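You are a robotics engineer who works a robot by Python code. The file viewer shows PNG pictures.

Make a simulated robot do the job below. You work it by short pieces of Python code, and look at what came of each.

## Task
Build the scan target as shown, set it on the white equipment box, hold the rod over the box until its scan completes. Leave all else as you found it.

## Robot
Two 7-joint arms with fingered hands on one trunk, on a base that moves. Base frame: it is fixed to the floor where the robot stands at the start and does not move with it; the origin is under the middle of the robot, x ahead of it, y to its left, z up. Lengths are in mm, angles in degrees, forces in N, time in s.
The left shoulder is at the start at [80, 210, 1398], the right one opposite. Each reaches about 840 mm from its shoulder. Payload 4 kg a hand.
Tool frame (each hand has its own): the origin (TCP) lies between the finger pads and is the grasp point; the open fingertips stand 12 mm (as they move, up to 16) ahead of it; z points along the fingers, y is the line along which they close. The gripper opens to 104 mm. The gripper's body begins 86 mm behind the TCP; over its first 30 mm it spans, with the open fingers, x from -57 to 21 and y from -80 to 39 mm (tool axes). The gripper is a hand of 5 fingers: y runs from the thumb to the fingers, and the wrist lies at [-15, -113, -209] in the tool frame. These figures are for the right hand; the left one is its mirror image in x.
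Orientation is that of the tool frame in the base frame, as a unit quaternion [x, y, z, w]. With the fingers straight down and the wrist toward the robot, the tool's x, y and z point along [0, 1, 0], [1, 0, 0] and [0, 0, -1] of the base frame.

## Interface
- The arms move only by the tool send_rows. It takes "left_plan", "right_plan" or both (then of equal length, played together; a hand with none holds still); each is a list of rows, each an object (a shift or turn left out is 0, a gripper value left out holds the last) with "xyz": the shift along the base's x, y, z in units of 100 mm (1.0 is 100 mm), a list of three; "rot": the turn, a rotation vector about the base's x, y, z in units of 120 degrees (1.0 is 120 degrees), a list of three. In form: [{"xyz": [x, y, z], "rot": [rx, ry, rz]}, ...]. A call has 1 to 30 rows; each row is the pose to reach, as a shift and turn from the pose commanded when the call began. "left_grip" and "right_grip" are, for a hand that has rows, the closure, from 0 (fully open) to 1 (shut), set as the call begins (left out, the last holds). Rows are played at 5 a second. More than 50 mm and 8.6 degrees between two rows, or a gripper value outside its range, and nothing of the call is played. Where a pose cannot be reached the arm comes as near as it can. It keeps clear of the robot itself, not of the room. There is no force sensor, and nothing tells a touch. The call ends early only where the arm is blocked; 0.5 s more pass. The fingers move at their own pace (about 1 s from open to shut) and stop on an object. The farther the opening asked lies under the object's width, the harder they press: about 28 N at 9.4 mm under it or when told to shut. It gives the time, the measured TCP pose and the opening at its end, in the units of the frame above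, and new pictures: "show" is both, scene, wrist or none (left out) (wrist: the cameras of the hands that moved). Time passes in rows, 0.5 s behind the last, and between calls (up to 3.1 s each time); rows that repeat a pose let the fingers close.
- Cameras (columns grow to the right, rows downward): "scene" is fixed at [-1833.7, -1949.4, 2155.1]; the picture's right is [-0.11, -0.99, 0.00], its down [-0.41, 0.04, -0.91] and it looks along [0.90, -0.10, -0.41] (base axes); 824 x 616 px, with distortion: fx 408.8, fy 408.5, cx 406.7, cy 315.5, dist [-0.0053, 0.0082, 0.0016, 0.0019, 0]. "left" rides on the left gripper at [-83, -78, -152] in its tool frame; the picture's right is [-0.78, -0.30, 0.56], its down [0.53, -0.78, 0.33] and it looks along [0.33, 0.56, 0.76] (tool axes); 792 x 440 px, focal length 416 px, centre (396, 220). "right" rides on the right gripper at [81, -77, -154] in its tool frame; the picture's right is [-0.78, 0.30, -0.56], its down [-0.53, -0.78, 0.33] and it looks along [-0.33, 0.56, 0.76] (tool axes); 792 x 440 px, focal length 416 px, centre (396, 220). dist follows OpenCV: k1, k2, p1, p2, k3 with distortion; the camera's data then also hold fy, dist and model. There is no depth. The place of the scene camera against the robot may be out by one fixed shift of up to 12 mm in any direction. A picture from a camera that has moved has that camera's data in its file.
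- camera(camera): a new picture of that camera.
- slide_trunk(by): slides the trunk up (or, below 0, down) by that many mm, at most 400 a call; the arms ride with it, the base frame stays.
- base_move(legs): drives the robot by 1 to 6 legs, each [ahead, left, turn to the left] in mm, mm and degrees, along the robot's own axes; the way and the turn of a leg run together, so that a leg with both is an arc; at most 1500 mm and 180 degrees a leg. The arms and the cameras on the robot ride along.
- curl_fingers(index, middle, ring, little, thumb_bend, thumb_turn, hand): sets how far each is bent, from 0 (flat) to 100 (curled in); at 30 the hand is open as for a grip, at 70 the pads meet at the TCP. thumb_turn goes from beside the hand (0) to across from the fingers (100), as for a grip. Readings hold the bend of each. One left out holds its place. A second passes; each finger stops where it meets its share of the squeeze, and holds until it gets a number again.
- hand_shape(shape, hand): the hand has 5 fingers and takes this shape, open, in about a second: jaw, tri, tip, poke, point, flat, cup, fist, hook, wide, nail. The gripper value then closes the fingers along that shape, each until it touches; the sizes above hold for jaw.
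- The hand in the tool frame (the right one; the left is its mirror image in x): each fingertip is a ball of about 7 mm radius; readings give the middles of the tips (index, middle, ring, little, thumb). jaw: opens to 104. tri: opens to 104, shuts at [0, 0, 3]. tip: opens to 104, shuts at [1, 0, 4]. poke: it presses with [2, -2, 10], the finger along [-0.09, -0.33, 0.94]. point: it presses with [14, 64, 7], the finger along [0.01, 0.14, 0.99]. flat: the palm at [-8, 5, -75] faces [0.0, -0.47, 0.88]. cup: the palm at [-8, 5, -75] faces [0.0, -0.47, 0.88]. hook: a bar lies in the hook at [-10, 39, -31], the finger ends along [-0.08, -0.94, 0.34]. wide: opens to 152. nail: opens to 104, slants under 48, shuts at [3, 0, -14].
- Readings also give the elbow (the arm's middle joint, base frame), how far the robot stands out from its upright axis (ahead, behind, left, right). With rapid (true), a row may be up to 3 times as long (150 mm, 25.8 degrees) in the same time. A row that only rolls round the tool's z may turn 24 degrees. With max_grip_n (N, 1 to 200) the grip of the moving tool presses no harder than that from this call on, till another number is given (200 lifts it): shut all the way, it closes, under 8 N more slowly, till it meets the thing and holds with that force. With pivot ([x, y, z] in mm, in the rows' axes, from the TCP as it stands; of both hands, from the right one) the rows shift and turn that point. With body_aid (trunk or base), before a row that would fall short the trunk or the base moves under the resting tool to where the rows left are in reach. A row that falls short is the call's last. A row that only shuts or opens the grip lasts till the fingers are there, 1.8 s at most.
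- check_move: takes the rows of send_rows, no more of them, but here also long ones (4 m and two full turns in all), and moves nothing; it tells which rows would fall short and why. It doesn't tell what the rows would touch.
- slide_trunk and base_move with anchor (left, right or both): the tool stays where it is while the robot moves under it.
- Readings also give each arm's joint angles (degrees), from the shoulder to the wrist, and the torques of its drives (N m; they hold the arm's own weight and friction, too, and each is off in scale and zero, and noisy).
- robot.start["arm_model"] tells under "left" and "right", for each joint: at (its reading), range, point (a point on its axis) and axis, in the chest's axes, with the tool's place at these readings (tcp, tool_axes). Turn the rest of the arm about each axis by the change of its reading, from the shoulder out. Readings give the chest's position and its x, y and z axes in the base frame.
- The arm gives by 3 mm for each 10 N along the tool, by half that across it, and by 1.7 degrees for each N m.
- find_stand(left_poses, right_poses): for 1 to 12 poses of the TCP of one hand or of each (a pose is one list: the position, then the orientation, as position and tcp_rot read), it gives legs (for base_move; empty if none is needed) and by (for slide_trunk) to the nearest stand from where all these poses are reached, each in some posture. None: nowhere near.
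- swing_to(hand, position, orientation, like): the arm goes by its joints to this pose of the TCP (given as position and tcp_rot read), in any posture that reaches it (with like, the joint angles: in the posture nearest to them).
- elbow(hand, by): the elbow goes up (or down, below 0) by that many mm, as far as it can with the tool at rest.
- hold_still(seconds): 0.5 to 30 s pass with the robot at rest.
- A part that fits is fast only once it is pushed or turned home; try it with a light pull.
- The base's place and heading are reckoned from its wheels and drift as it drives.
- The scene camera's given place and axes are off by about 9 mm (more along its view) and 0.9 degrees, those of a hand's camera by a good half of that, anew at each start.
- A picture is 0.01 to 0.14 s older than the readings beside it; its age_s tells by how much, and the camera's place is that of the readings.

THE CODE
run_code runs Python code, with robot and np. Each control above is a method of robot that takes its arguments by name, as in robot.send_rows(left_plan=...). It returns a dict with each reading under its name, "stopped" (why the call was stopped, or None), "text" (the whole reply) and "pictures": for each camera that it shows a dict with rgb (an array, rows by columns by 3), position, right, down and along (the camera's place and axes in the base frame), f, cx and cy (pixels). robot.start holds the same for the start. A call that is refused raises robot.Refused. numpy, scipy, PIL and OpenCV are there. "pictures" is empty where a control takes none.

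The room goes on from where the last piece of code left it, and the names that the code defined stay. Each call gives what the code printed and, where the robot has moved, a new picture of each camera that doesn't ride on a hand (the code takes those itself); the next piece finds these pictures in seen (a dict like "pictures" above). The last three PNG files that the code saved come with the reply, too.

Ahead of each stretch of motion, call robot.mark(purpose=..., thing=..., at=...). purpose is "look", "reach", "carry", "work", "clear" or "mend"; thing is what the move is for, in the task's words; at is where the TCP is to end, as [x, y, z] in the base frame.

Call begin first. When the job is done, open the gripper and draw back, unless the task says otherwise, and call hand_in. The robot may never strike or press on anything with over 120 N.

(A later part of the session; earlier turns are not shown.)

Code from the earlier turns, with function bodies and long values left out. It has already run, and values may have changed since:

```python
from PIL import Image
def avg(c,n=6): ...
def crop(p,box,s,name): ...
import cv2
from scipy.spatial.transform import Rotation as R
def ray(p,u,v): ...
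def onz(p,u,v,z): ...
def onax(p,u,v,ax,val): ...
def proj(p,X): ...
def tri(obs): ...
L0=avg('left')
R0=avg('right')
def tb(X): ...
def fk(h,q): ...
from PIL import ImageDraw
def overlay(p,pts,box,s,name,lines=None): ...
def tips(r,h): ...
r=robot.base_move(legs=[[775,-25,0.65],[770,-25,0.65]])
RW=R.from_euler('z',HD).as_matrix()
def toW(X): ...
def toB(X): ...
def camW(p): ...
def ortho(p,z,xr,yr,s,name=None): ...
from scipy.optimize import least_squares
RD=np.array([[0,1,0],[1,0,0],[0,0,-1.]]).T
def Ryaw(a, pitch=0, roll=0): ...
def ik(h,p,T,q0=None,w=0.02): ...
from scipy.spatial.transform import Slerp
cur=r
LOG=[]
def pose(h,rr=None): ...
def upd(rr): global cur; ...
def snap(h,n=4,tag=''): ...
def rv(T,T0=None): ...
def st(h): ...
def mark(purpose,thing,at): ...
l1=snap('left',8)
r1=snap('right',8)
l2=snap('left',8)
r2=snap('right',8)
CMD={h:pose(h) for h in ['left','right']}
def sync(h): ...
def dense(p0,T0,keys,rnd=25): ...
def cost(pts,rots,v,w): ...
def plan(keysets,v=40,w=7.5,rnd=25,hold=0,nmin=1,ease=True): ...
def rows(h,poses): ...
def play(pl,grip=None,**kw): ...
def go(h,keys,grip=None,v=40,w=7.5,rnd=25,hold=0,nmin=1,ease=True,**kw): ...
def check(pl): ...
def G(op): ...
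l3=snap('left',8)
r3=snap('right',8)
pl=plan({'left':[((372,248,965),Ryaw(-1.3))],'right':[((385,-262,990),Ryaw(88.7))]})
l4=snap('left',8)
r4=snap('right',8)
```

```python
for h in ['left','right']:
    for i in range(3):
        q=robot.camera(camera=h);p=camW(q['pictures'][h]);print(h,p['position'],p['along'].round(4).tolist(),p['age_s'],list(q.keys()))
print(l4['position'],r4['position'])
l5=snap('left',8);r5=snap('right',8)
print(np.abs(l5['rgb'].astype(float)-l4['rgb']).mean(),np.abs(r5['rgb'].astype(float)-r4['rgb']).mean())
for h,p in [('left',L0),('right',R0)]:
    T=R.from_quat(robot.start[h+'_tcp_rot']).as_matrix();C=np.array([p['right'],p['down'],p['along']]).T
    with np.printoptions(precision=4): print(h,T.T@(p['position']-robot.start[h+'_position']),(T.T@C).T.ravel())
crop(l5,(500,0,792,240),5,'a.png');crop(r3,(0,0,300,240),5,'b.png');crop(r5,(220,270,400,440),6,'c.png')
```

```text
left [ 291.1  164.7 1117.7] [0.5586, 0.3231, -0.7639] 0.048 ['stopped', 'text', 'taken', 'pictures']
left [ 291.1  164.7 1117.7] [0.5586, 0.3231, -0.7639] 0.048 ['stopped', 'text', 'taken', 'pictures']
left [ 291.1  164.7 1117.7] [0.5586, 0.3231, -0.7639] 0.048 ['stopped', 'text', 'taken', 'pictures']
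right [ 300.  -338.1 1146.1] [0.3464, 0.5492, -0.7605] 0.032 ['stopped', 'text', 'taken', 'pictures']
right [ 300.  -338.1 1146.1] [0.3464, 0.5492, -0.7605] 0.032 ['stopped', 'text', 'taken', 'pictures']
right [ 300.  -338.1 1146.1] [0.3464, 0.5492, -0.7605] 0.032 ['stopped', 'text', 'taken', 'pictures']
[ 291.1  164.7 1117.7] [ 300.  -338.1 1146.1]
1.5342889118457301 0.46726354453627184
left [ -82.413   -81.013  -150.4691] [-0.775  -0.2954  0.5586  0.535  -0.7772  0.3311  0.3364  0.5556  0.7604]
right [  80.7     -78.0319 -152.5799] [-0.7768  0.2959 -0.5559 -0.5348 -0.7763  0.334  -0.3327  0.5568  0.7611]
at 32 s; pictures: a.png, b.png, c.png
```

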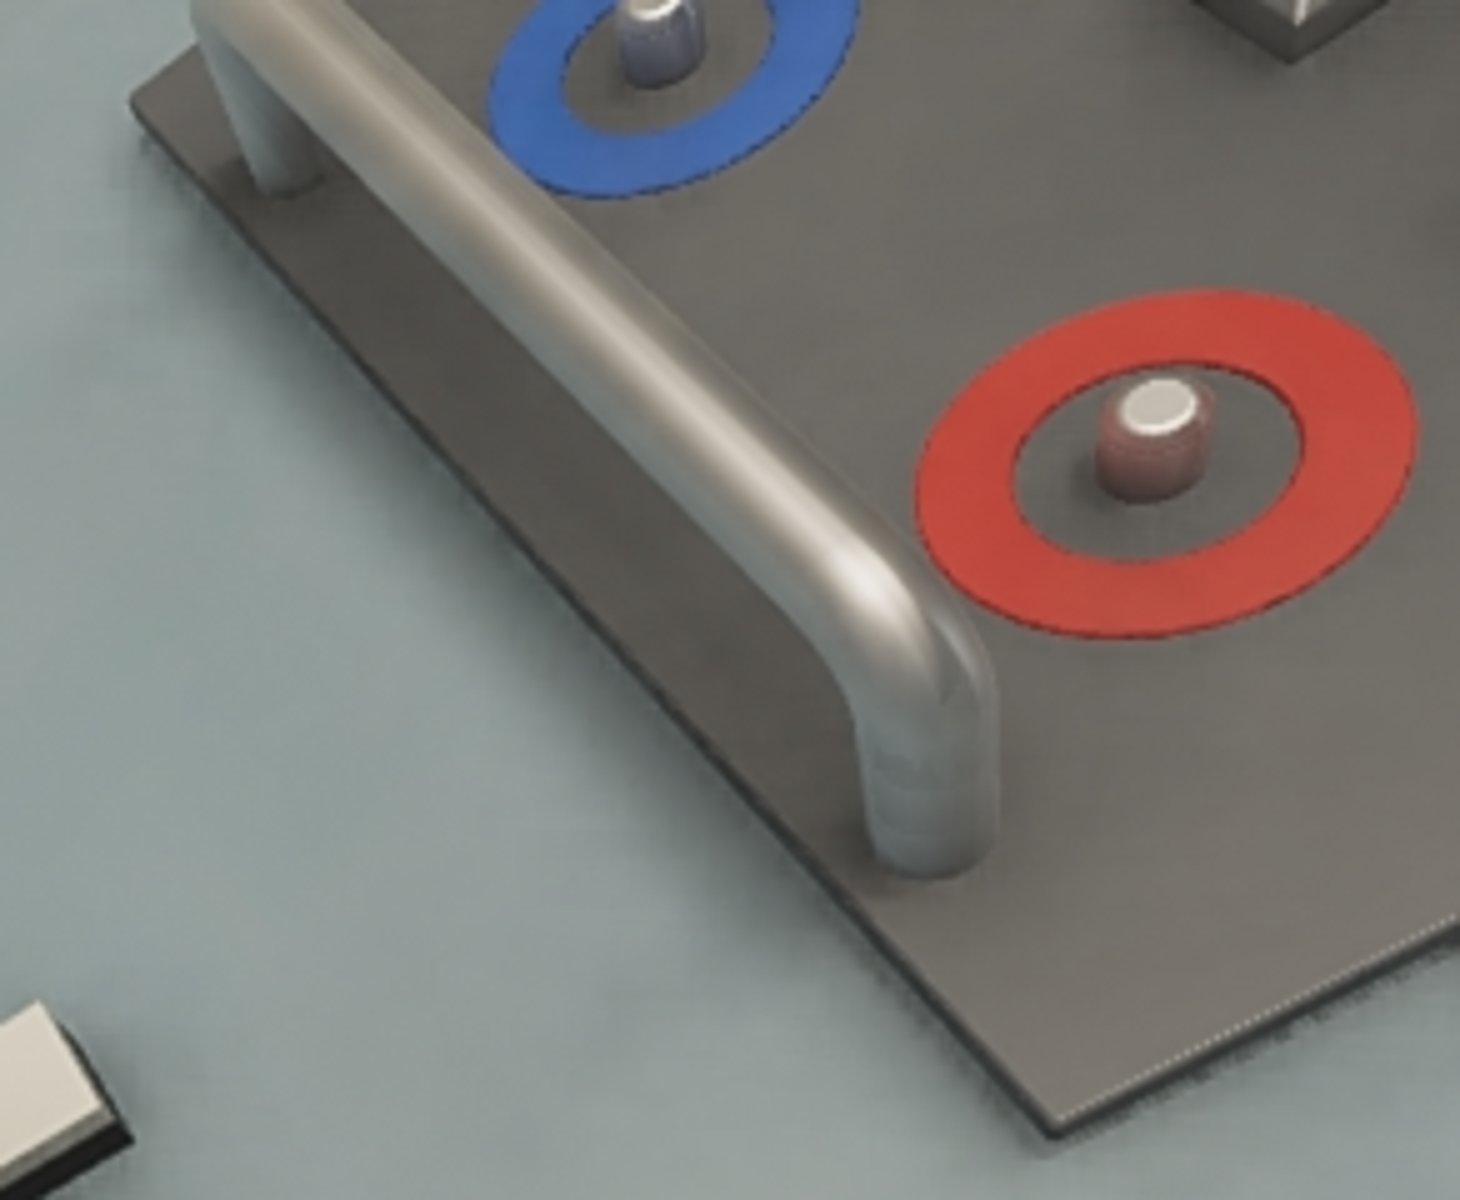

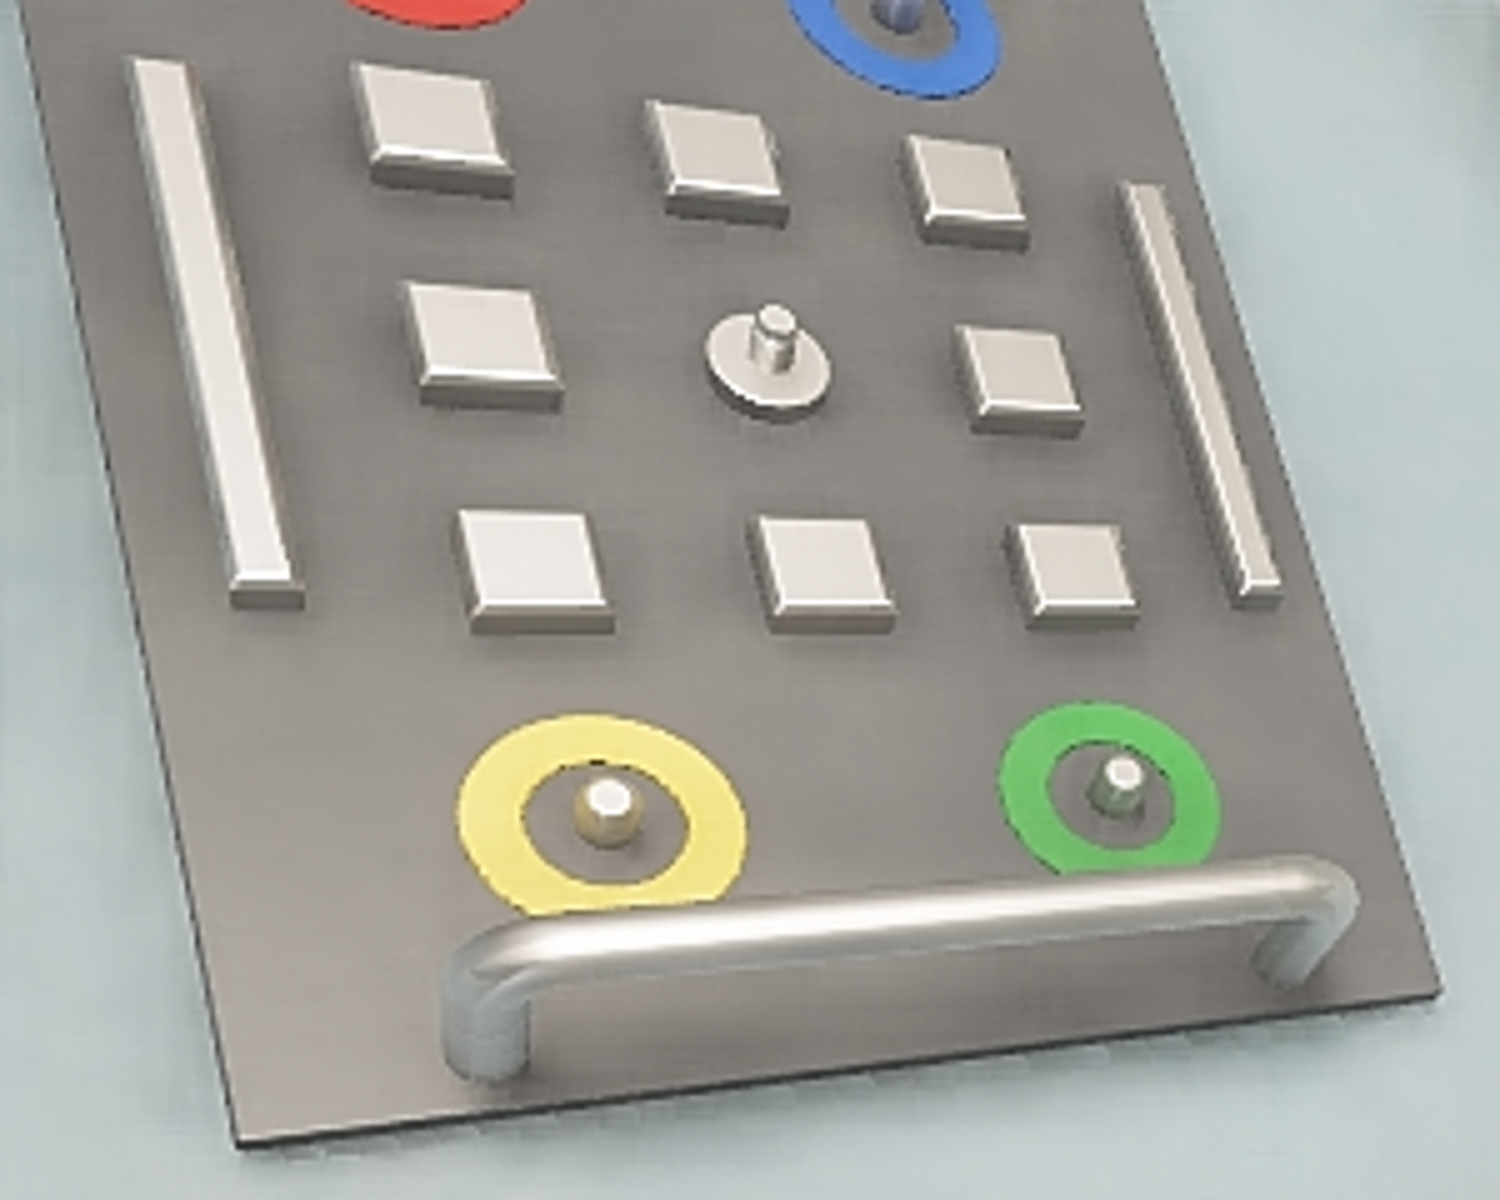

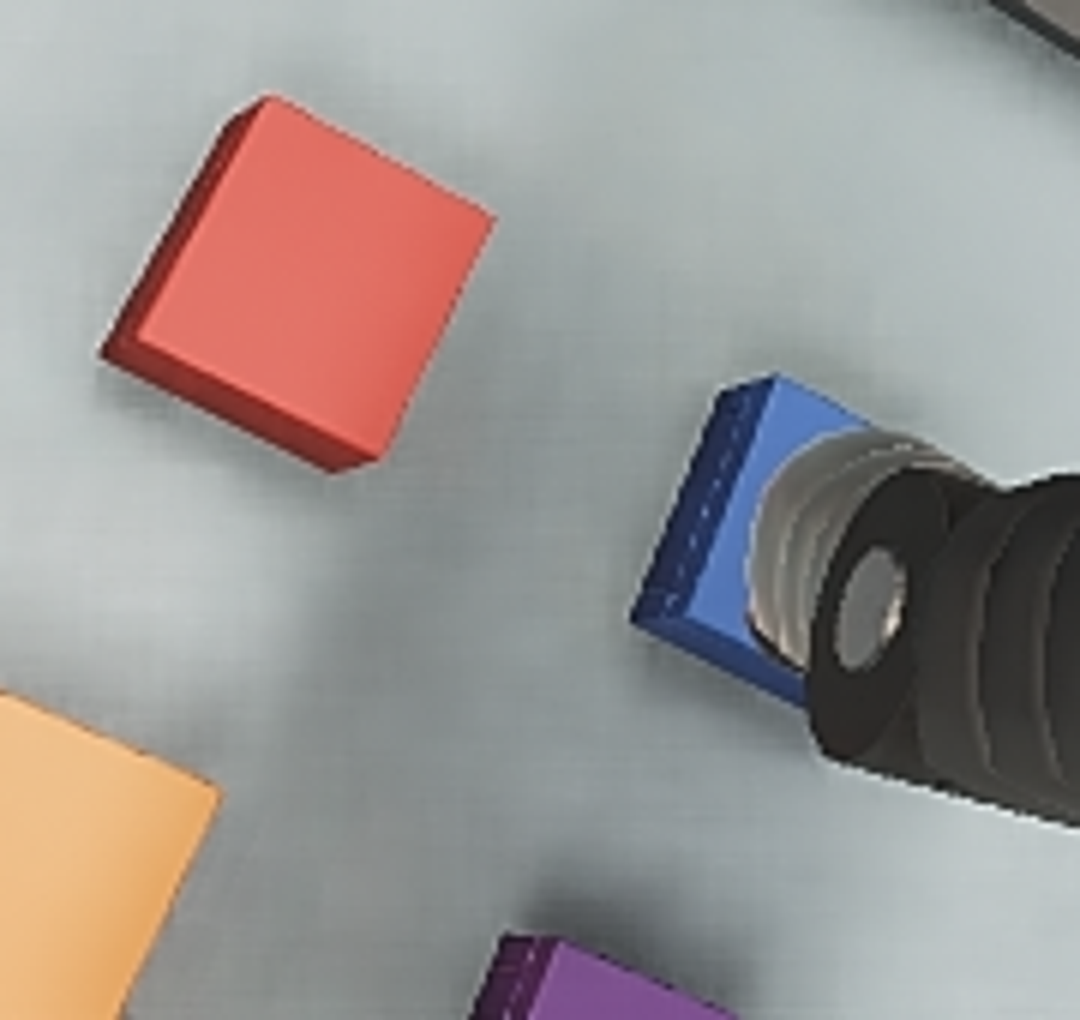

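```python
from scipy.ndimage import map_coordinates
NOM={}
for h in ['left','right']:
    ps=[p for p in LOG[:8] if p['h']==h]
    NOM[h]=(np.array({'left':[-83.5,-78.5,-151.7],'right':[81.2,-77.3,-153.7]}[h]),R.from_matrix([p['T'].T@np.array([p['right'],p['down'],p['along']]).T for p in ps]).mean().as_matrix())
def Cm(p): return R.from_matrix(np.array([p['right'],p['down'],p['along']]).T).as_matrix()
def corr(p,he,d=np.zeros(6)):
    # he: mount error in tool axes; d: this picture's pose error in W
    C=Cm(p);T=C@NOM[p['h']][1].T
    pos=p['position']+T@he[:3]+d[:3]
    C2=R.from_rotvec(np.radians(T@he[3:]+d[3:])).as_matrix()@C
    q=dict(p);q['position']=pos;q['right'],q['down'],q['along']=C2.T;return q
def rz(a): a=np.radians(a);return np.array([[np.cos(a),-np.sin(a),0],[np.sin(a),np.cos(a),0],[0,0,1]])
def circ(c,r,n=28,sg=1):
    t=np.arange(n)*2*np.pi/n;e=np.c_[np.cos(t),np.sin(t),0*t];return np.array(c)+r*e,np.c_[-np.sin(t),np.cos(t),0*t],sg*e
def rect(c,hx,hy,yaw,nx=5,ny=5,m=0.75):
    P=[];Tn=[];N=[]
    for s in [1,-1]:
        for t in np.linspace(-m,m,ny): P.append([s*hx,t*hy,0]);Tn.append([0,1,0]);N.append([s,0,0])
        for t in np.linspace(-m,m,nx): P.append([t*hx,s*hy,0]);Tn.append([1,0,0]);N.append([0,s,0])
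    Q=rz(yaw);return np.array(c)+np.array(P)@Q.T,np.array(Tn)@Q.T,np.array(N)@Q.T
def samp(img,uv):
    return np.stack([map_coordinates(img[...,k],[uv[...,1],uv[...,0]],order=1,mode='nearest') for k in range(3)],-1)
def edges(p,con,s=4,colfn=None,gmin=6):
    P,Tn,N=con
    if 'flt' not in p: p['flt']=cv2.GaussianBlur(p['rgb'].astype(np.float32),(0,0),0.6)
    uv=proj(p,P);t=proj(p,P+0.5*Tn)-uv;t/=np.linalg.norm(t,axis=1)[:,None];n=np.c_[-t[:,1],t[:,0]]
    n*=np.sign(((proj(p,P+0.5*N)-uv)*n).sum(1))[:,None]
    ss=np.arange(-s-3,s+3.01,0.25)
    prof=np.mean([samp(p['flt'],uv[:,None]+ss[None,:,None]*n[:,None]+k*t[:,None]) for k in (-1,0,1)],0)
    g=np.linalg.norm(prof[:,4:]-prof[:,:-4],axis=2);sg=ss[2:-2]
    ok=(uv[:,0]>6)&(uv[:,0]<785)&(uv[:,1]>6)&(uv[:,1]<433)&((P-p['position'])@p['along']>50)
    out=[]
    for i in np.where(ok)[0]:
        best=None
        for j in range(10,len(sg)-10):
            if g[i,j]>=g[i,j-1] and g[i,j]>g[i,j+1] and g[i,j]>gmin:
                if colfn is not None and not colfn(prof[i,j+2-8],prof[i,j+2+8]): continue
                sc=g[i,j]/(1+(sg[j]/s)**2)
                if best is None or sc>best[0]: best=(sc,j)
        if best:
            j=best[1];a,b,c=g[i,j-1:j+2];o=sg[j]+0.25*0.5*(a-c)/(a-2*b+c)
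            out.append((i,*(uv[i]+o*n[i]),*n[i]))
    return np.array(out).reshape(-1,5)
def hsv(c): 
    import colorsys
    h,s,v=colorsys.rgb_to_hsv(*(np.clip(c,0,255)/255));return h*360,s,v
HUE=dict(red=(4,14,.38),green=(122,25,.25),blue=(218,14,.38),yellow=(52,10,.33),orange=(30,10,.35),purple=(282,18,.28),pink=(345,18,.12))
def iscol(c,name):
    h,s,v=hsv(c)
    if name=='white': return s<0.17 and v>0.66
    h0,dh,s0=HUE[name];return abs((h-h0+180)%360-180)<dh and s>s0 and v>0.35
PR=dict(px=464.,py=-44.,pa=-1.3,pz=855.,rx=45.,ry=99.,ro=22.,ri=12.7,hx=105.,hy=150.,sp=49.,sh=10.,sz=7.,tz=860.,th=15.3,bz=860.,bh=9.7,bl=11.8)
for h in 'lr':
    for k in range(6): PR[h+'he%d'%k]=0.
def ppt(V,x,y,z=0): return np.array([V['px'],V['py'],V['pz']+z])+rz(V['pa'])@[x,y,0]
FE={}
RINGS=dict(blue=(1,1),green=(1,-1),red=(-1,1),yellow=(-1,-1))
for c,(a,b) in RINGS.items():
    FE['ro_'+c]=(lambda V,a=a,b=b:circ(ppt(V,a*V['rx'],b*V['ry']),V['ro']),lambda i,o,c=c:iscol(i,c) and hsv(o)[1]<0.25)
    FE['ri_'+c]=(lambda V,a=a,b=b:circ(ppt(V,a*V['rx'],b*V['ry']),V['ri'],16,-1),lambda i,o,c=c:iscol(i,c) and hsv(o)[1]<0.3)
def HE(V,h): return np.array([V[h[0]+'he%d'%k] for k in range(6)])
DP={}
def cp(p,V=None): return corr(p,HE(V or PR,p['h']),DP.get(p['i'],np.zeros(6)))
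def collect(pics,names,s,minn=5):
    obs=[]
    for p in pics:
        if 'flt' not in p: p['flt']=cv2.GaussianBlur(p['rgb'].astype(np.float32),(0,0),0.6)
        q=cp(p)
        for n in names:
            e=edges(q,FE[n][0](PR),s,FE[n][1])
            if len(e)>=minn: obs.append((p,n,e))
    return obs
def solve(obs,free,perpic=True,sp=0.8,sr=0.1,sig=0.6,verbose=True,prior=None):
    ids=sorted({p['i'] for p,_,_ in obs}) if perpic else []
    x0=np.r_[[PR[k] for k in free],np.ravel([DP.get(i,np.zeros(6)) for i in ids])]
    names={n for _,n,_ in obs};pics={p['i']:p for p,_,_ in obs}
    def f(x,raw=False):
        V=dict(PR);V.update(zip(free,x));D=dict(DP);D.update({i:x[len(free)+6*j:len(free)+6*j+6] for j,i in enumerate(ids)})
        con={n:FE[n][0](V)[0] for n in names};cams={i:corr(p,HE(V,p['h']),D.get(i,np.zeros(6))) for i,p in pics.items()}
        rs=[((proj(cams[p['i']],con[n][e[:,0].astype(int)])-e[:,1:3])*e[:,3:5]).sum(1) for p,n,e in obs]
        if raw: return rs
        z=np.concatenate(rs)/sig;z=np.sign(z)*np.sqrt(np.log1p(z*z))
        pr=[V[k]/(4 if int(k[-1])<3 else 0.5) for k in free if k[1:3]=='he']+[(V[k]-m)/s for k,(m,s) in (prior or {}).items()]
        return np.r_[z,pr,np.ravel([D[i]/[sp,sp,sp,sr,sr,sr] for i in ids])]
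    s=least_squares(f,x0,x_scale='jac',max_nfev=40)
    PR.update(zip(free,map(float,s.x)));DP.update({i:s.x[len(free)+6*j:len(free)+6*j+6] for j,i in enumerate(ids)})
    sd=np.sqrt(np.diag(np.linalg.pinv(s.jac.T@s.jac)))
    if verbose:
        print('n',sum(len(e) for _,_,e in obs),'med',np.median(np.abs(np.concatenate(f(s.x,True)))).round(2))
        print(', '.join('%s %.2f(%.2f)'%(k,PR[k],d) for k,d in zip(free,sd)))
    return f(s.x,True)
HEK=[h+'he%d'%k for h in 'lr' for k in range(6)]
PICS=[l1,r1,l2,r2,l3,r3,l5,r5]
def show(p,names,box=(0,0,792,440),s=2,name='a.png',obs=None):
    q=cp(p);im=overlay(q,[],box,s,name);d=ImageDraw.Draw(im)
    for n in names:
        for u,v in (proj(q,FE[n][0](PR)[0])+0.5-box[:2])*s: d.ellipse([u-1,v-1,u+1,v+1],fill=(255,0,255))
    im.save(name)
show(l3,FE,name='a.png');show(r3,FE,name='b.png');show(r5,FE,name='c.png')
```

```text
at 32 s; pictures: a.png, b.png, c.png
```

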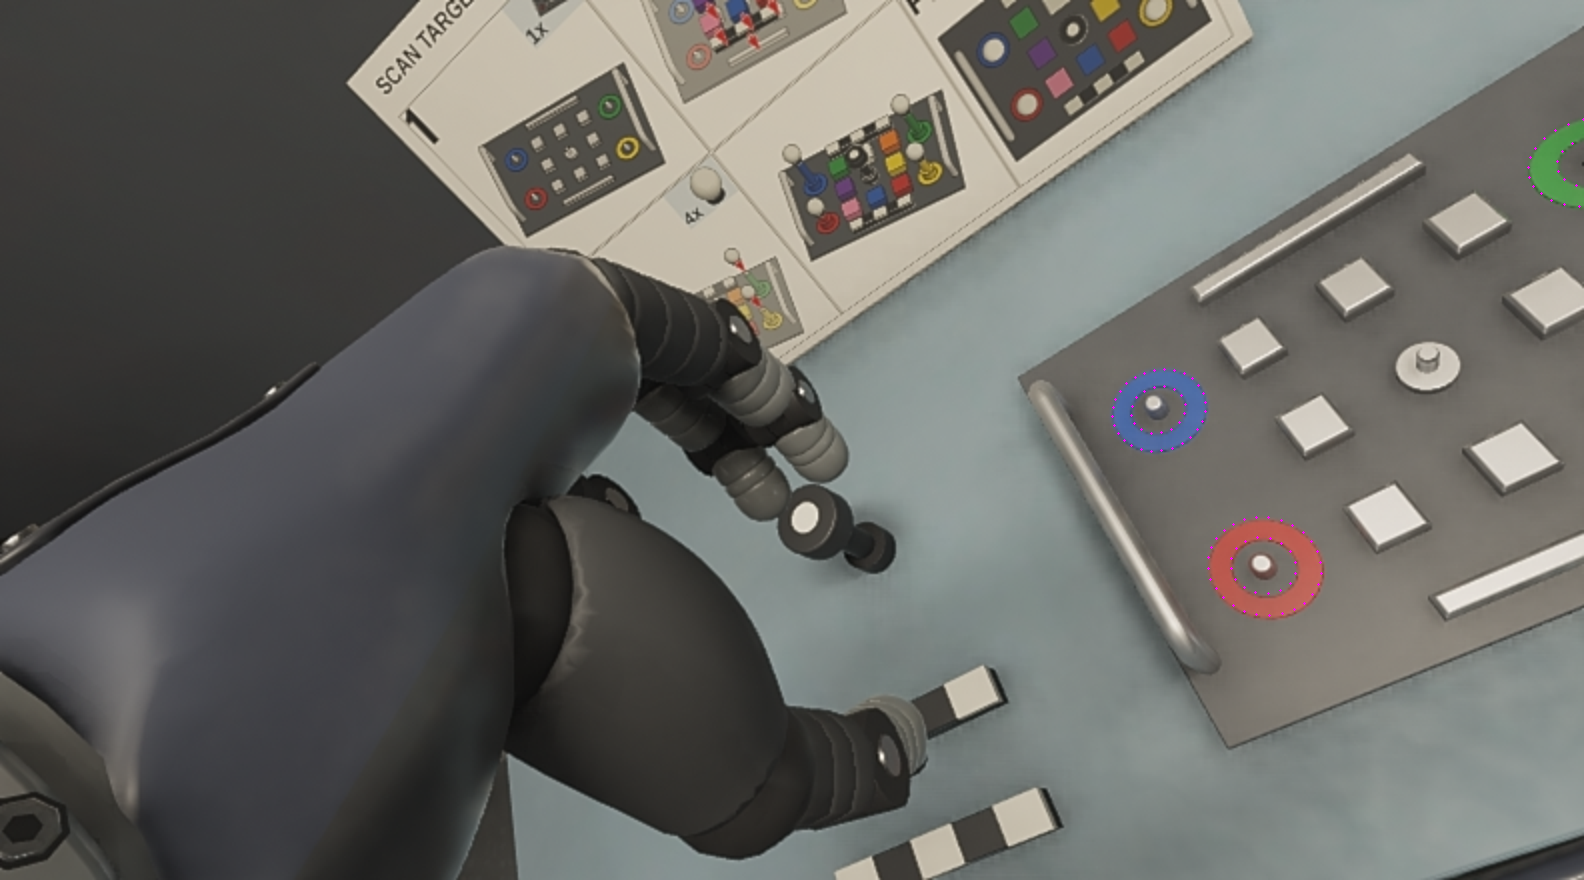

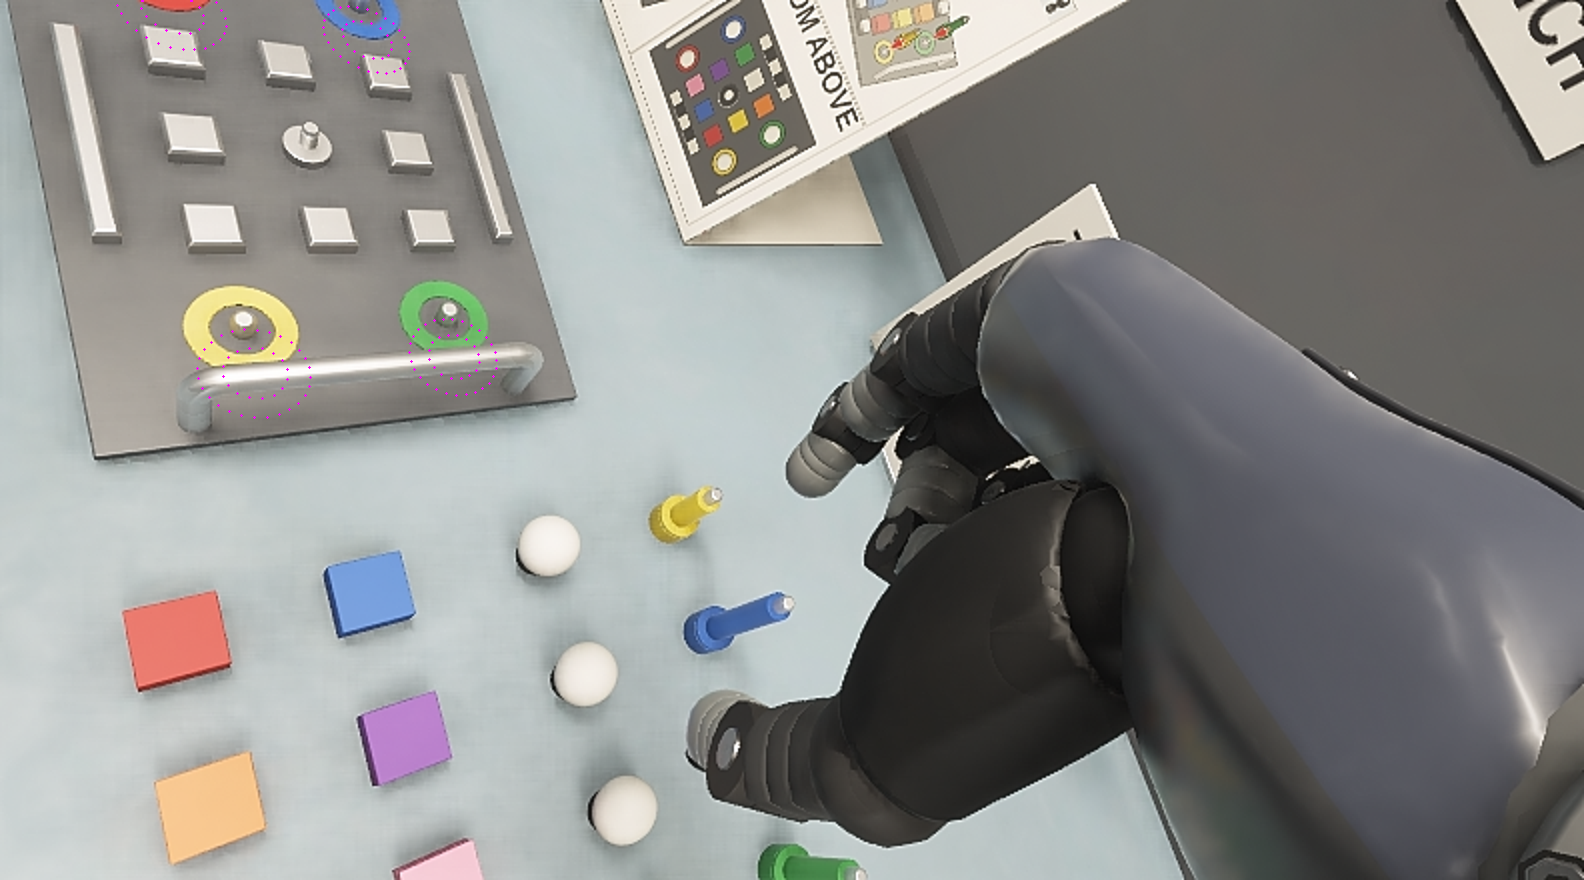

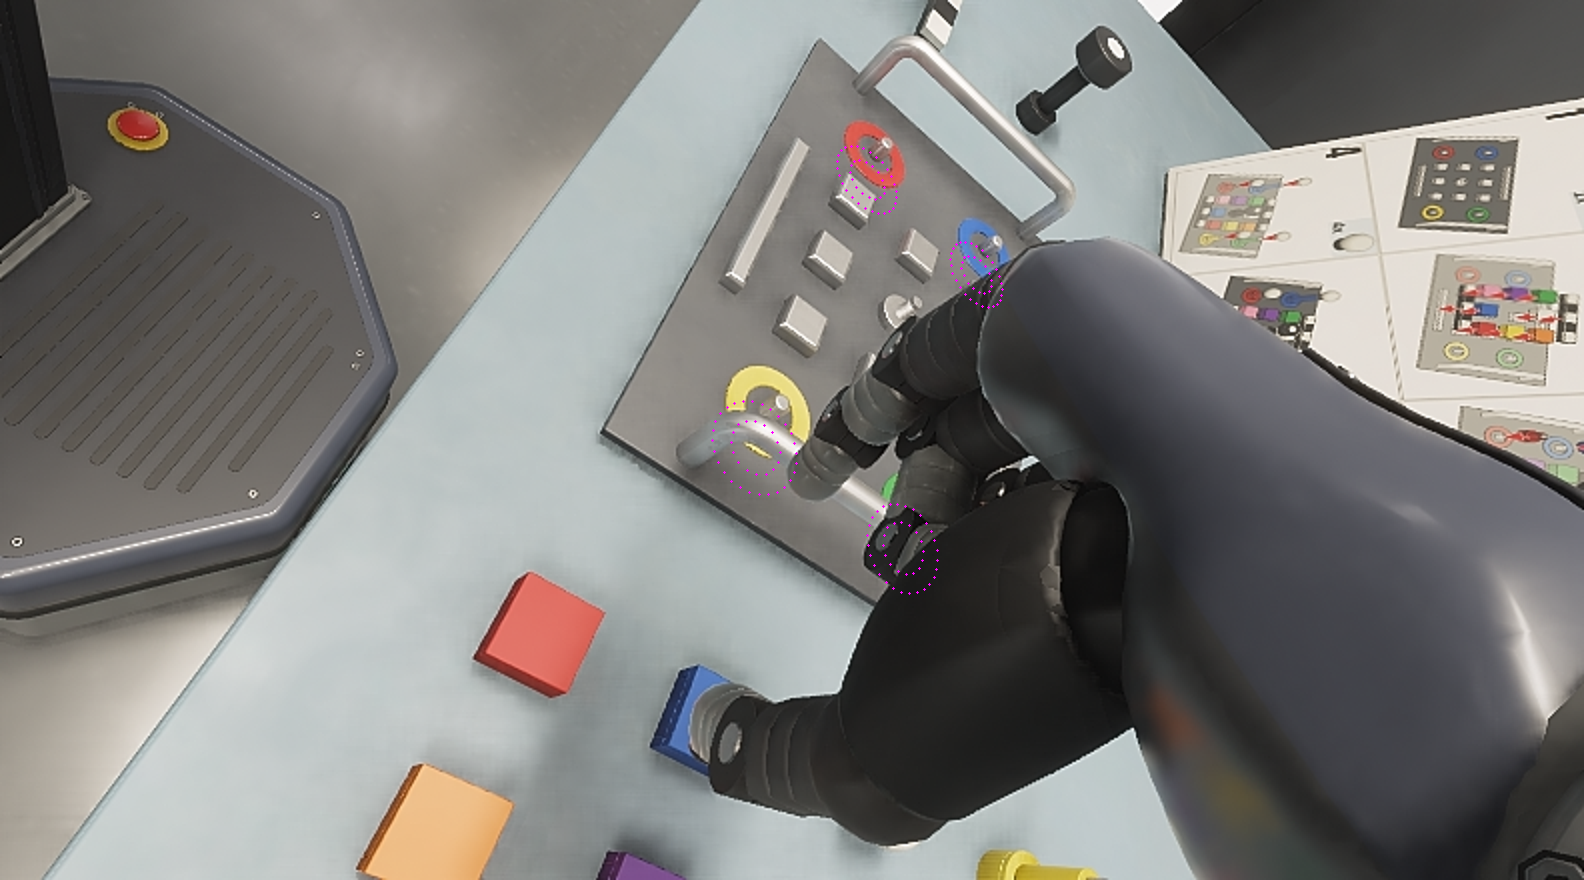

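```python
MAN=[(l1,dict(blue=(1230,562),red=(1301,674),green=(1511,428),FL=(1129,527),FR=(1528,323),NL=(1281,786),CL=(871,540),CR=(1291,297),mast=(991,628))),
(l2,dict(blue=(1205,528),red=(1286,654),green=(1527,370),FL=(1094,495),FR=(1546,250),NL=(1261,782),CL=(816,513),CR=(1276,236),mast=(937,604))),
(l3,dict(blue=(1159,410),red=(1266,568),FL=(1018,378),NL=(1229,747),CR=(1252,38),mast=(805,518))),
(l5,dict(red=(1465,183),FL=(1053,41),NL=(1422,450),CL=(624,213),mast=(752,205))),
(r1,dict(green=(50,590),FR=(215,550),CR=(186,338))),
(r2,dict(FR=(220,506),CR=(187,263),green=(24,547))),
(r3,dict(yellow=(240,328),green=(444,317),FR=(576,397),NR=(95,457),CR=(686,244))),
(r5,dict(red=(874,154),NL=(820,39),NR=(602,431),CL=(1168,169),mast=(1116,48)))]
def mpts(V):
    d={c:ppt(V,a*V['rx'],b*V['ry']) for c,(a,b) in RINGS.items()}
    d.update({c:ppt(V,a*V['hx'],b*V['hy']) for c,(a,b) in dict(FL=(1,1),FR=(1,-1),NL=(-1,1),NR=(-1,-1)).items()})
    for c in ['CL','CR','mast']: d[c]=np.array([V[c+k] for k in 'xyz'])
    return d
PR.update(CLx=680,CLy=320,CLz=855,CRx=670,CRy=-100,CRz=855,mastx=525,masty=220,mastz=950)
free=['px','py','pa','pz','rx','ry','hx','hy']+[c+k for c in ['CL','CR','mast'] for k in 'xyz']+HEK
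def f(x):
    V=dict(PR);V.update(zip(free,x));m=mpts(V);rs=[]
    for p,d in MAN:
        q=corr(p,HE(V,p['h']))
        for k,uv in d.items(): rs+=list(proj(q,m[k])-(np.array(uv)/2-0.5))
    return np.r_[rs,[V[k]/(4 if int(k[-1])<3 else 0.5) for k in HEK]]
s=least_squares(f,[PR[k] for k in free]);PR.update(zip(free,map(float,s.x)))
print({k:round(PR[k],2) for k in free});print(s.fun)
```

```text
{'px': 462.8, 'py': -30.81, 'pa': -0.71, 'pz': 861.36, 'rx': 44.72, 'ry': 97.67, 'hx': 103.7, 'hy': 149.73, 'CLx': 680.34, 'CLy': 333.51, 'CLz': 857.95, 'CRx': 678.02, 'CRy': -83.57, 'CRz': 852.84, 'mastx': 526.98, 'masty': 238.39, 'mastz': 929.01, 'lhe0': 8.78, 'lhe1': 1.7, 'lhe2': -3.38, 'lhe3': 0.23, 'lhe4': 0.34, 'lhe5': -0.6, 'rhe0': -6.29, 'rhe1': -1.47, 'rhe2': 2.99, 'rhe3': -0.22, 'rhe4': 0.02, 'rhe5': -0.4}
[ 1.2 -0.1  1.6 -0.4  0.7  0.1  0.7  0.7  1.4 -0.5 -0.2  0.1  0.9 -0.1  0.3 -0.1  1.3 -0.3 -0.2  0.9 -0.8  0.2 -1.8  0.5 -0.8 -0.  -0.9  0.4 -2.1
  1.  -0.2  0.4 -1.4 -0.6 -0.7  0.4  0.9  0.   0.3 -0.6  0.3  0.1 -0.3 -0.6  0.2 -0.7  0.2 -0.8 -0.1  0.7 -0.5 -0.6  0.6 -0.4 -0.4  0.1 -0.2  0.5
  0.2 -0.9 -0.3 -0.9 -0.4 -0.7  0.2 -0.4 -0.2  0.5  0.9 -0.   0.2  1.2 -0.9  1.1 -0.6  0.3 -0.6  0.6 -1.2  1.  -0.1  0.2  0.3 -1.   1.5 -0.9  0.2
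  0.4  0.2 -0.2  2.2  0.4 -0.8  0.5  0.7 -1.2 -1.6 -0.4  0.7 -0.4  0.  -0.8]
at 32 s; pictures: none, as the robot has not moved
```

```python
free=['px','py','pa','pz','rx','ry','ro','ri']+HEK
FE['out']=(lambda V:rect(ppt(V,0,0,-0.8),V['hx'],V['hy'],V['pa'],14,20,0.95),lambda i,o: 160<hsv(o)[0]<215 and hsv(o)[1]>0.04 and hsv(o)[2]>0.5 and hsv(i)[2]<0.68 and hsv(i)[2]>0.2)
free+=['hx','hy']
obs=collect(PICS,FE,4);solve(obs,free)
q=cp(r3)
for n,uv in dict(red=(178,636),orange=(211,807),blue=(373,591),purple=(409,737)).items(): print(n,onz(q,uv[0]/2,uv[1]/2,862))
q=cp(r5)
for n,uv in dict(red=(543,632),orange=(440,830)).items(): print(n,onz(q,uv[0]/2,uv[1]/2,862))
print(tri([(cp(r3),178/2,636/2),(cp(r5),543/2,632/2)]))
print(tri([(cp(l5),889/2,508/2),(cp(l2),1007/2,761/2)]),tri([(cp(l5),953/2,665/2),(cp(l3),938/2,850/2)]))
for i in DP: print(i,DP[i].round(2).tolist())
```

```text
n 836 med 0.21
px 464.43(1.71), py -33.34(1.47), pa -0.87(0.26), pz 864.74(3.11), rx 44.78(0.13), ry 97.62(0.26), ro 21.57(0.07), ri 12.73(0.06), lhe0 5.16(2.03), lhe1 3.15(2.54), lhe2 -3.80(2.91), lhe3 0.14(0.14), lhe4 0.34(0.13), lhe5 -0.64(0.26), rhe0 -8.61(1.32), rhe1 -3.17(1.25), rhe2 3.66(2.91), rhe3 -0.53(0.12), rhe4 0.14(0.13), rhe5 -0.31(0.26), hx 104.41(0.29), hy 150.50(0.42)
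red [ 372.  -259.4  862. ]
orange [ 370.6 -326.2  862. ]
blue [ 443.1 -261.3  862. ]
purple [ 442.  -327.3  862. ]
red [ 372.9 -258.7  862. ]
orange [ 371.5 -322.9  862. ]
(array([ 371.9, -260.1,  866.5]), [array([-0., -0.]), array([0., 0.])])
(array([428.4, 253.5, 870.5]), [array([ 0.6, -0.3]), array([-0.3,  0.1])]) (array([368.4, 254.6, 874.2]), [array([0.2, 0. ]), array([-0.1, -0. ])])
0 [-0.17, -0.18, -0.42, -0.02, 0.05, -0.03]
1 [0.14, 0.01, 0.18, 0.01, -0.03, 0.01]
2 [-0.12, 0.66, -0.07, 0.09, 0.02, 0.02]
3 [0.06, -0.28, 0.1, -0.03, -0.01, -0.02]
4 [-0.2, 0.24, 0.66, -0.03, -0.04, -0.01]
5 [-0.69, -0.26, 0.39, -0.08, 0.03, 0.02]
8 [0.6, -0.53, -0.02, -0.03, -0.03, 0.05]
9 [0.38, 0.34, -0.82, 0.06, 0.06, -0.0]
at 32 s; pictures: none, as the robot has not moved
```

```python
def toolcam(h,V=None,nom=False):
    he=HE(V or PR,h)*(0 if nom else 1);C=R.from_rotvec(np.radians(he[3:])).as_matrix()@NOM[h][1]
    return dict(position=NOM[h][0]+he[:3],right=C[:,0],down=C[:,1],along=C[:,2],f=416.2,cx=396.,cy=220.)
def tipshow(p,box,s,name):
    im=Image.fromarray(p['rgb']).crop(box); im=im.resize((int(im.width*s),int(im.height*s)),Image.BICUBIC);d=ImageDraw.Draw(im)
    for nom,col in [(True,(255,0,0)),(False,(0,255,0))]:
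        c=toolcam(p['h'],nom=nom)
        for k in [0,1,4]:
            X=np.array(p['cur'][p['h']+'_fingertips'][k]);u,v=(proj(c,X)+0.5-box[:2])*s;rr=7*416/((X-c['position'])@c['along'])*s
            d.ellipse([u-rr,v-rr,u+rr,v+rr],outline=col)
    im.save(name);return im
tipshow(l5,(340,180,490,410),5,'a.png');tipshow(r5,(320,180,470,410),5,'b.png');tipshow(l3,(340,180,490,410),5,'c.png')
```

```text
at 32 s; pictures: a.png, b.png, c.png
```

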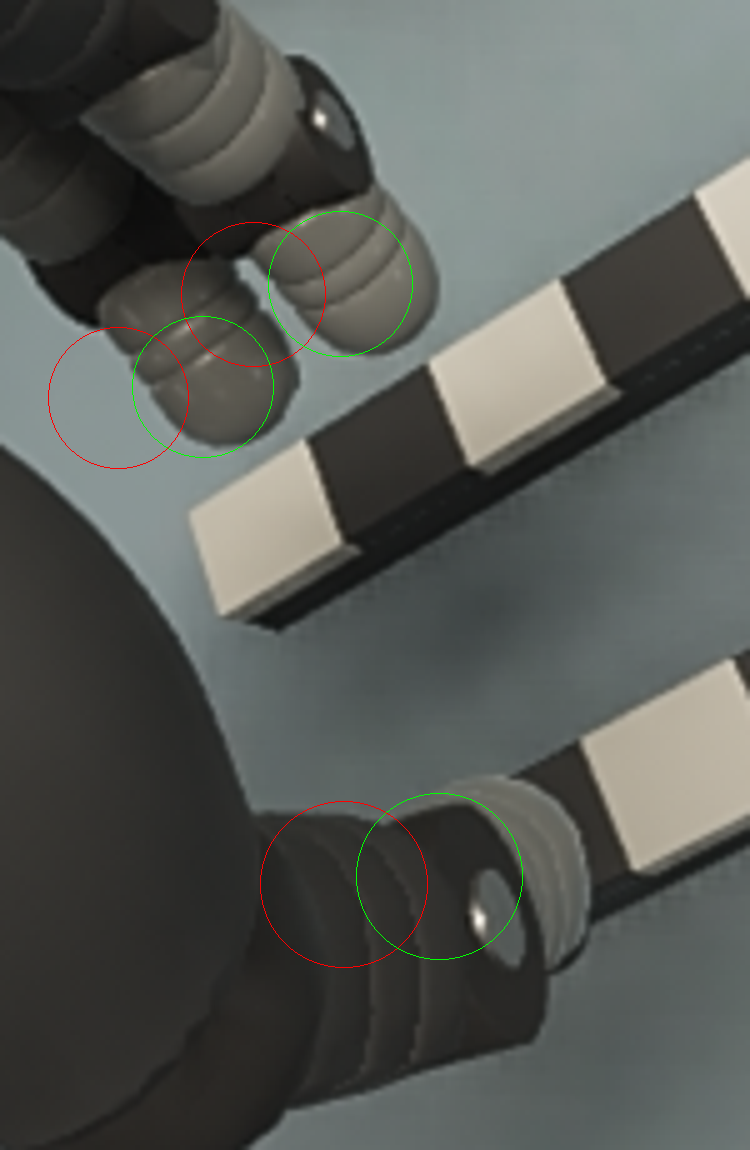

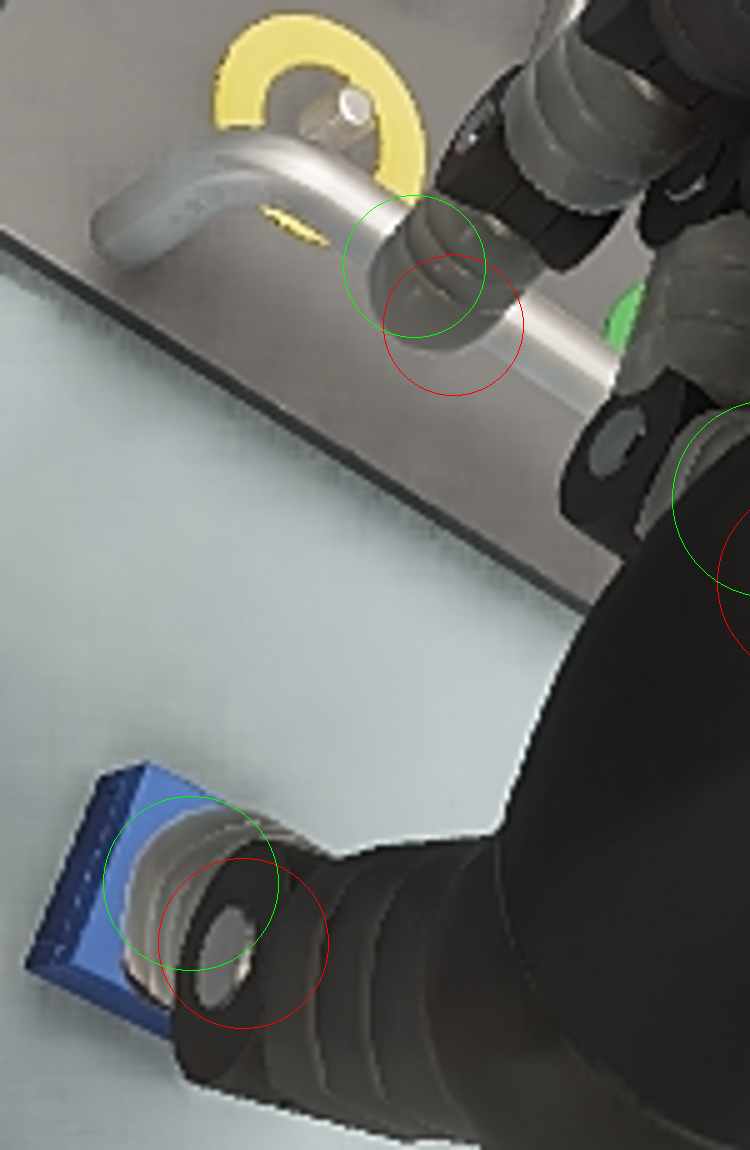

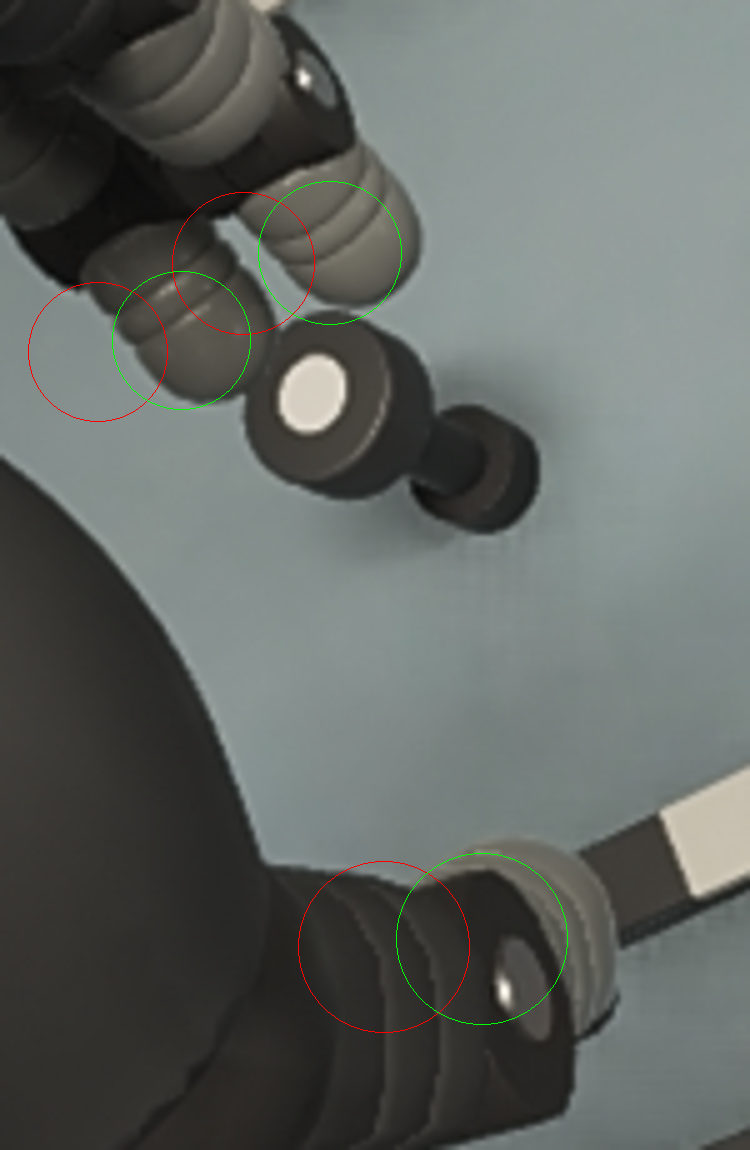

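```python
TIPS=[(l5,0,368,284,340),(l5,1,231,378,340),(l5,4,502,866,340),(l3,0,351,236,340),(l3,1,208,335,340),(l3,4,531,928,340),(r5,0,438,282,320),(r5,4,212,897,320)]
TIPO=[(p['h'],np.array(p['cur'][p['h']+'_fingertips'][k]),np.array([u/5+x0-.5,v/5+180-.5]),2.0 if k<4 else 3.0) for p,k,u,v,x0 in TIPS]
TIPO+=[('right',np.array(r3['cur']['right_fingertips'][0]),np.array([814/2-.5,470/2-.5]),2.0)]
def solve(obs,free,perpic=True,sp=0.8,sr=0.1,sig=0.6,verbose=True,prior=None):
    ids=sorted({p['i'] for p,_,_ in obs}) if perpic else []
    x0=np.r_[[PR[k] for k in free],np.ravel([DP.get(i,np.zeros(6)) for i in ids])]
    names={n for _,n,_ in obs};pics={p['i']:p for p,_,_ in obs};useh=any(k in HEK for k in free)
    def f(x,raw=False):
        V=dict(PR);V.update(zip(free,x));D=dict(DP);D.update({i:x[len(free)+6*j:len(free)+6*j+6] for j,i in enumerate(ids)})
        con={n:FE[n][0](V)[0] for n in names};cams={i:corr(p,HE(V,p['h']),D.get(i,np.zeros(6))) for i,p in pics.items()}
        rs=[((proj(cams[p['i']],con[n][e[:,0].astype(int)])-e[:,1:3])*e[:,3:5]).sum(1) for p,n,e in obs]
        if raw: return rs
        z=np.concatenate(rs)/sig;z=np.sign(z)*np.sqrt(np.log1p(z*z))
        pr=[V[k]/(5 if int(k[-1])<3 else 0.5) for k in free if k in HEK]+[(V[k]-m)/s for k,(m,s) in (prior or {}).items()]
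        if useh:
            tc={h:toolcam(h,V) for h in ['left','right']}
            pr+=list(np.ravel([(proj(tc[h],X)-uv)/s for h,X,uv,s in TIPO]))
        return np.r_[z,pr,np.ravel([D[i]/[sp,sp,sp,sr,sr,sr] for i in ids])]
    s=least_squares(f,x0,x_scale='jac',max_nfev=30)
    PR.update(zip(free,map(float,s.x)));DP.update({i:s.x[len(free)+6*j:len(free)+6*j+6] for j,i in enumerate(ids)})
    sd=np.sqrt(np.diag(np.linalg.pinv(s.jac.T@s.jac)))
    if verbose:
        print('n',sum(len(e) for _,_,e in obs),'med',np.median(np.abs(np.concatenate(f(s.x,True)))).round(2))
        print(', '.join('%s %.2f(%.2f)'%(k,PR[k],d) for k,d in zip(free,sd)))
    return f(s.x,True)
solve(obs,free)
print([ (proj(toolcam(h),X)-uv).round(1).tolist() for h,X,uv,s in TIPO])
t=tri([(cp(r3),178/2-.5,636/2-.5),(cp(r5),543/2-.5,632/2-.5)]);print(t);tz=t[0][2]
print(tri([(cp(l5),889/2-.5,508/2-.5),(cp(l2),1007/2-.5,761/2-.5)]))
ortho(cp(r3),tz,(330,630),(-480,-180),4,'a.png');ortho(cp(l5),tz,(330,630),(80,380),4,'b.png');ortho(cp(r3),PR['pz']+6,(340,590),(-200,100),4,'c.png');
```

```text
n 836 med 0.21
px 464.86(0.92), py -30.98(0.72), pa -1.02(0.14), pz 863.24(1.69), rx 44.91(0.10), ry 97.93(0.17), ro 21.64(0.05), ri 12.77(0.05), lhe0 8.90(1.01), lhe1 4.02(0.86), lhe2 -4.04(1.40), lhe3 0.21(0.12), lhe4 0.30(0.12), lhe5 -0.46(0.14), rhe0 -6.87(0.96), rhe1 -1.98(0.88), rhe2 3.80(1.27), rhe3 -0.45(0.11), rhe4 0.15(0.12), rhe5 -0.18(0.16), hx 104.71(0.22), hy 150.93(0.30)
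[[0.6, -2.0], [0.1, 0.1], [-4.9, 0.8], [1.6, 1.4], [0.2, -0.6], [-1.9, 1.0], [-2.5, -0.4], [-1.3, 0.9], [0.9, -1.7]]
(array([ 371.3, -257.4,  862.6]), [array([0.2, 0.1]), array([-0. , -0.2])])
(array([430.4, 257.4, 868.4]), [array([ 0.7, -0.3]), array([-0.4,  0.1])])
at 32 s; pictures: a.png, b.png, c.png
```

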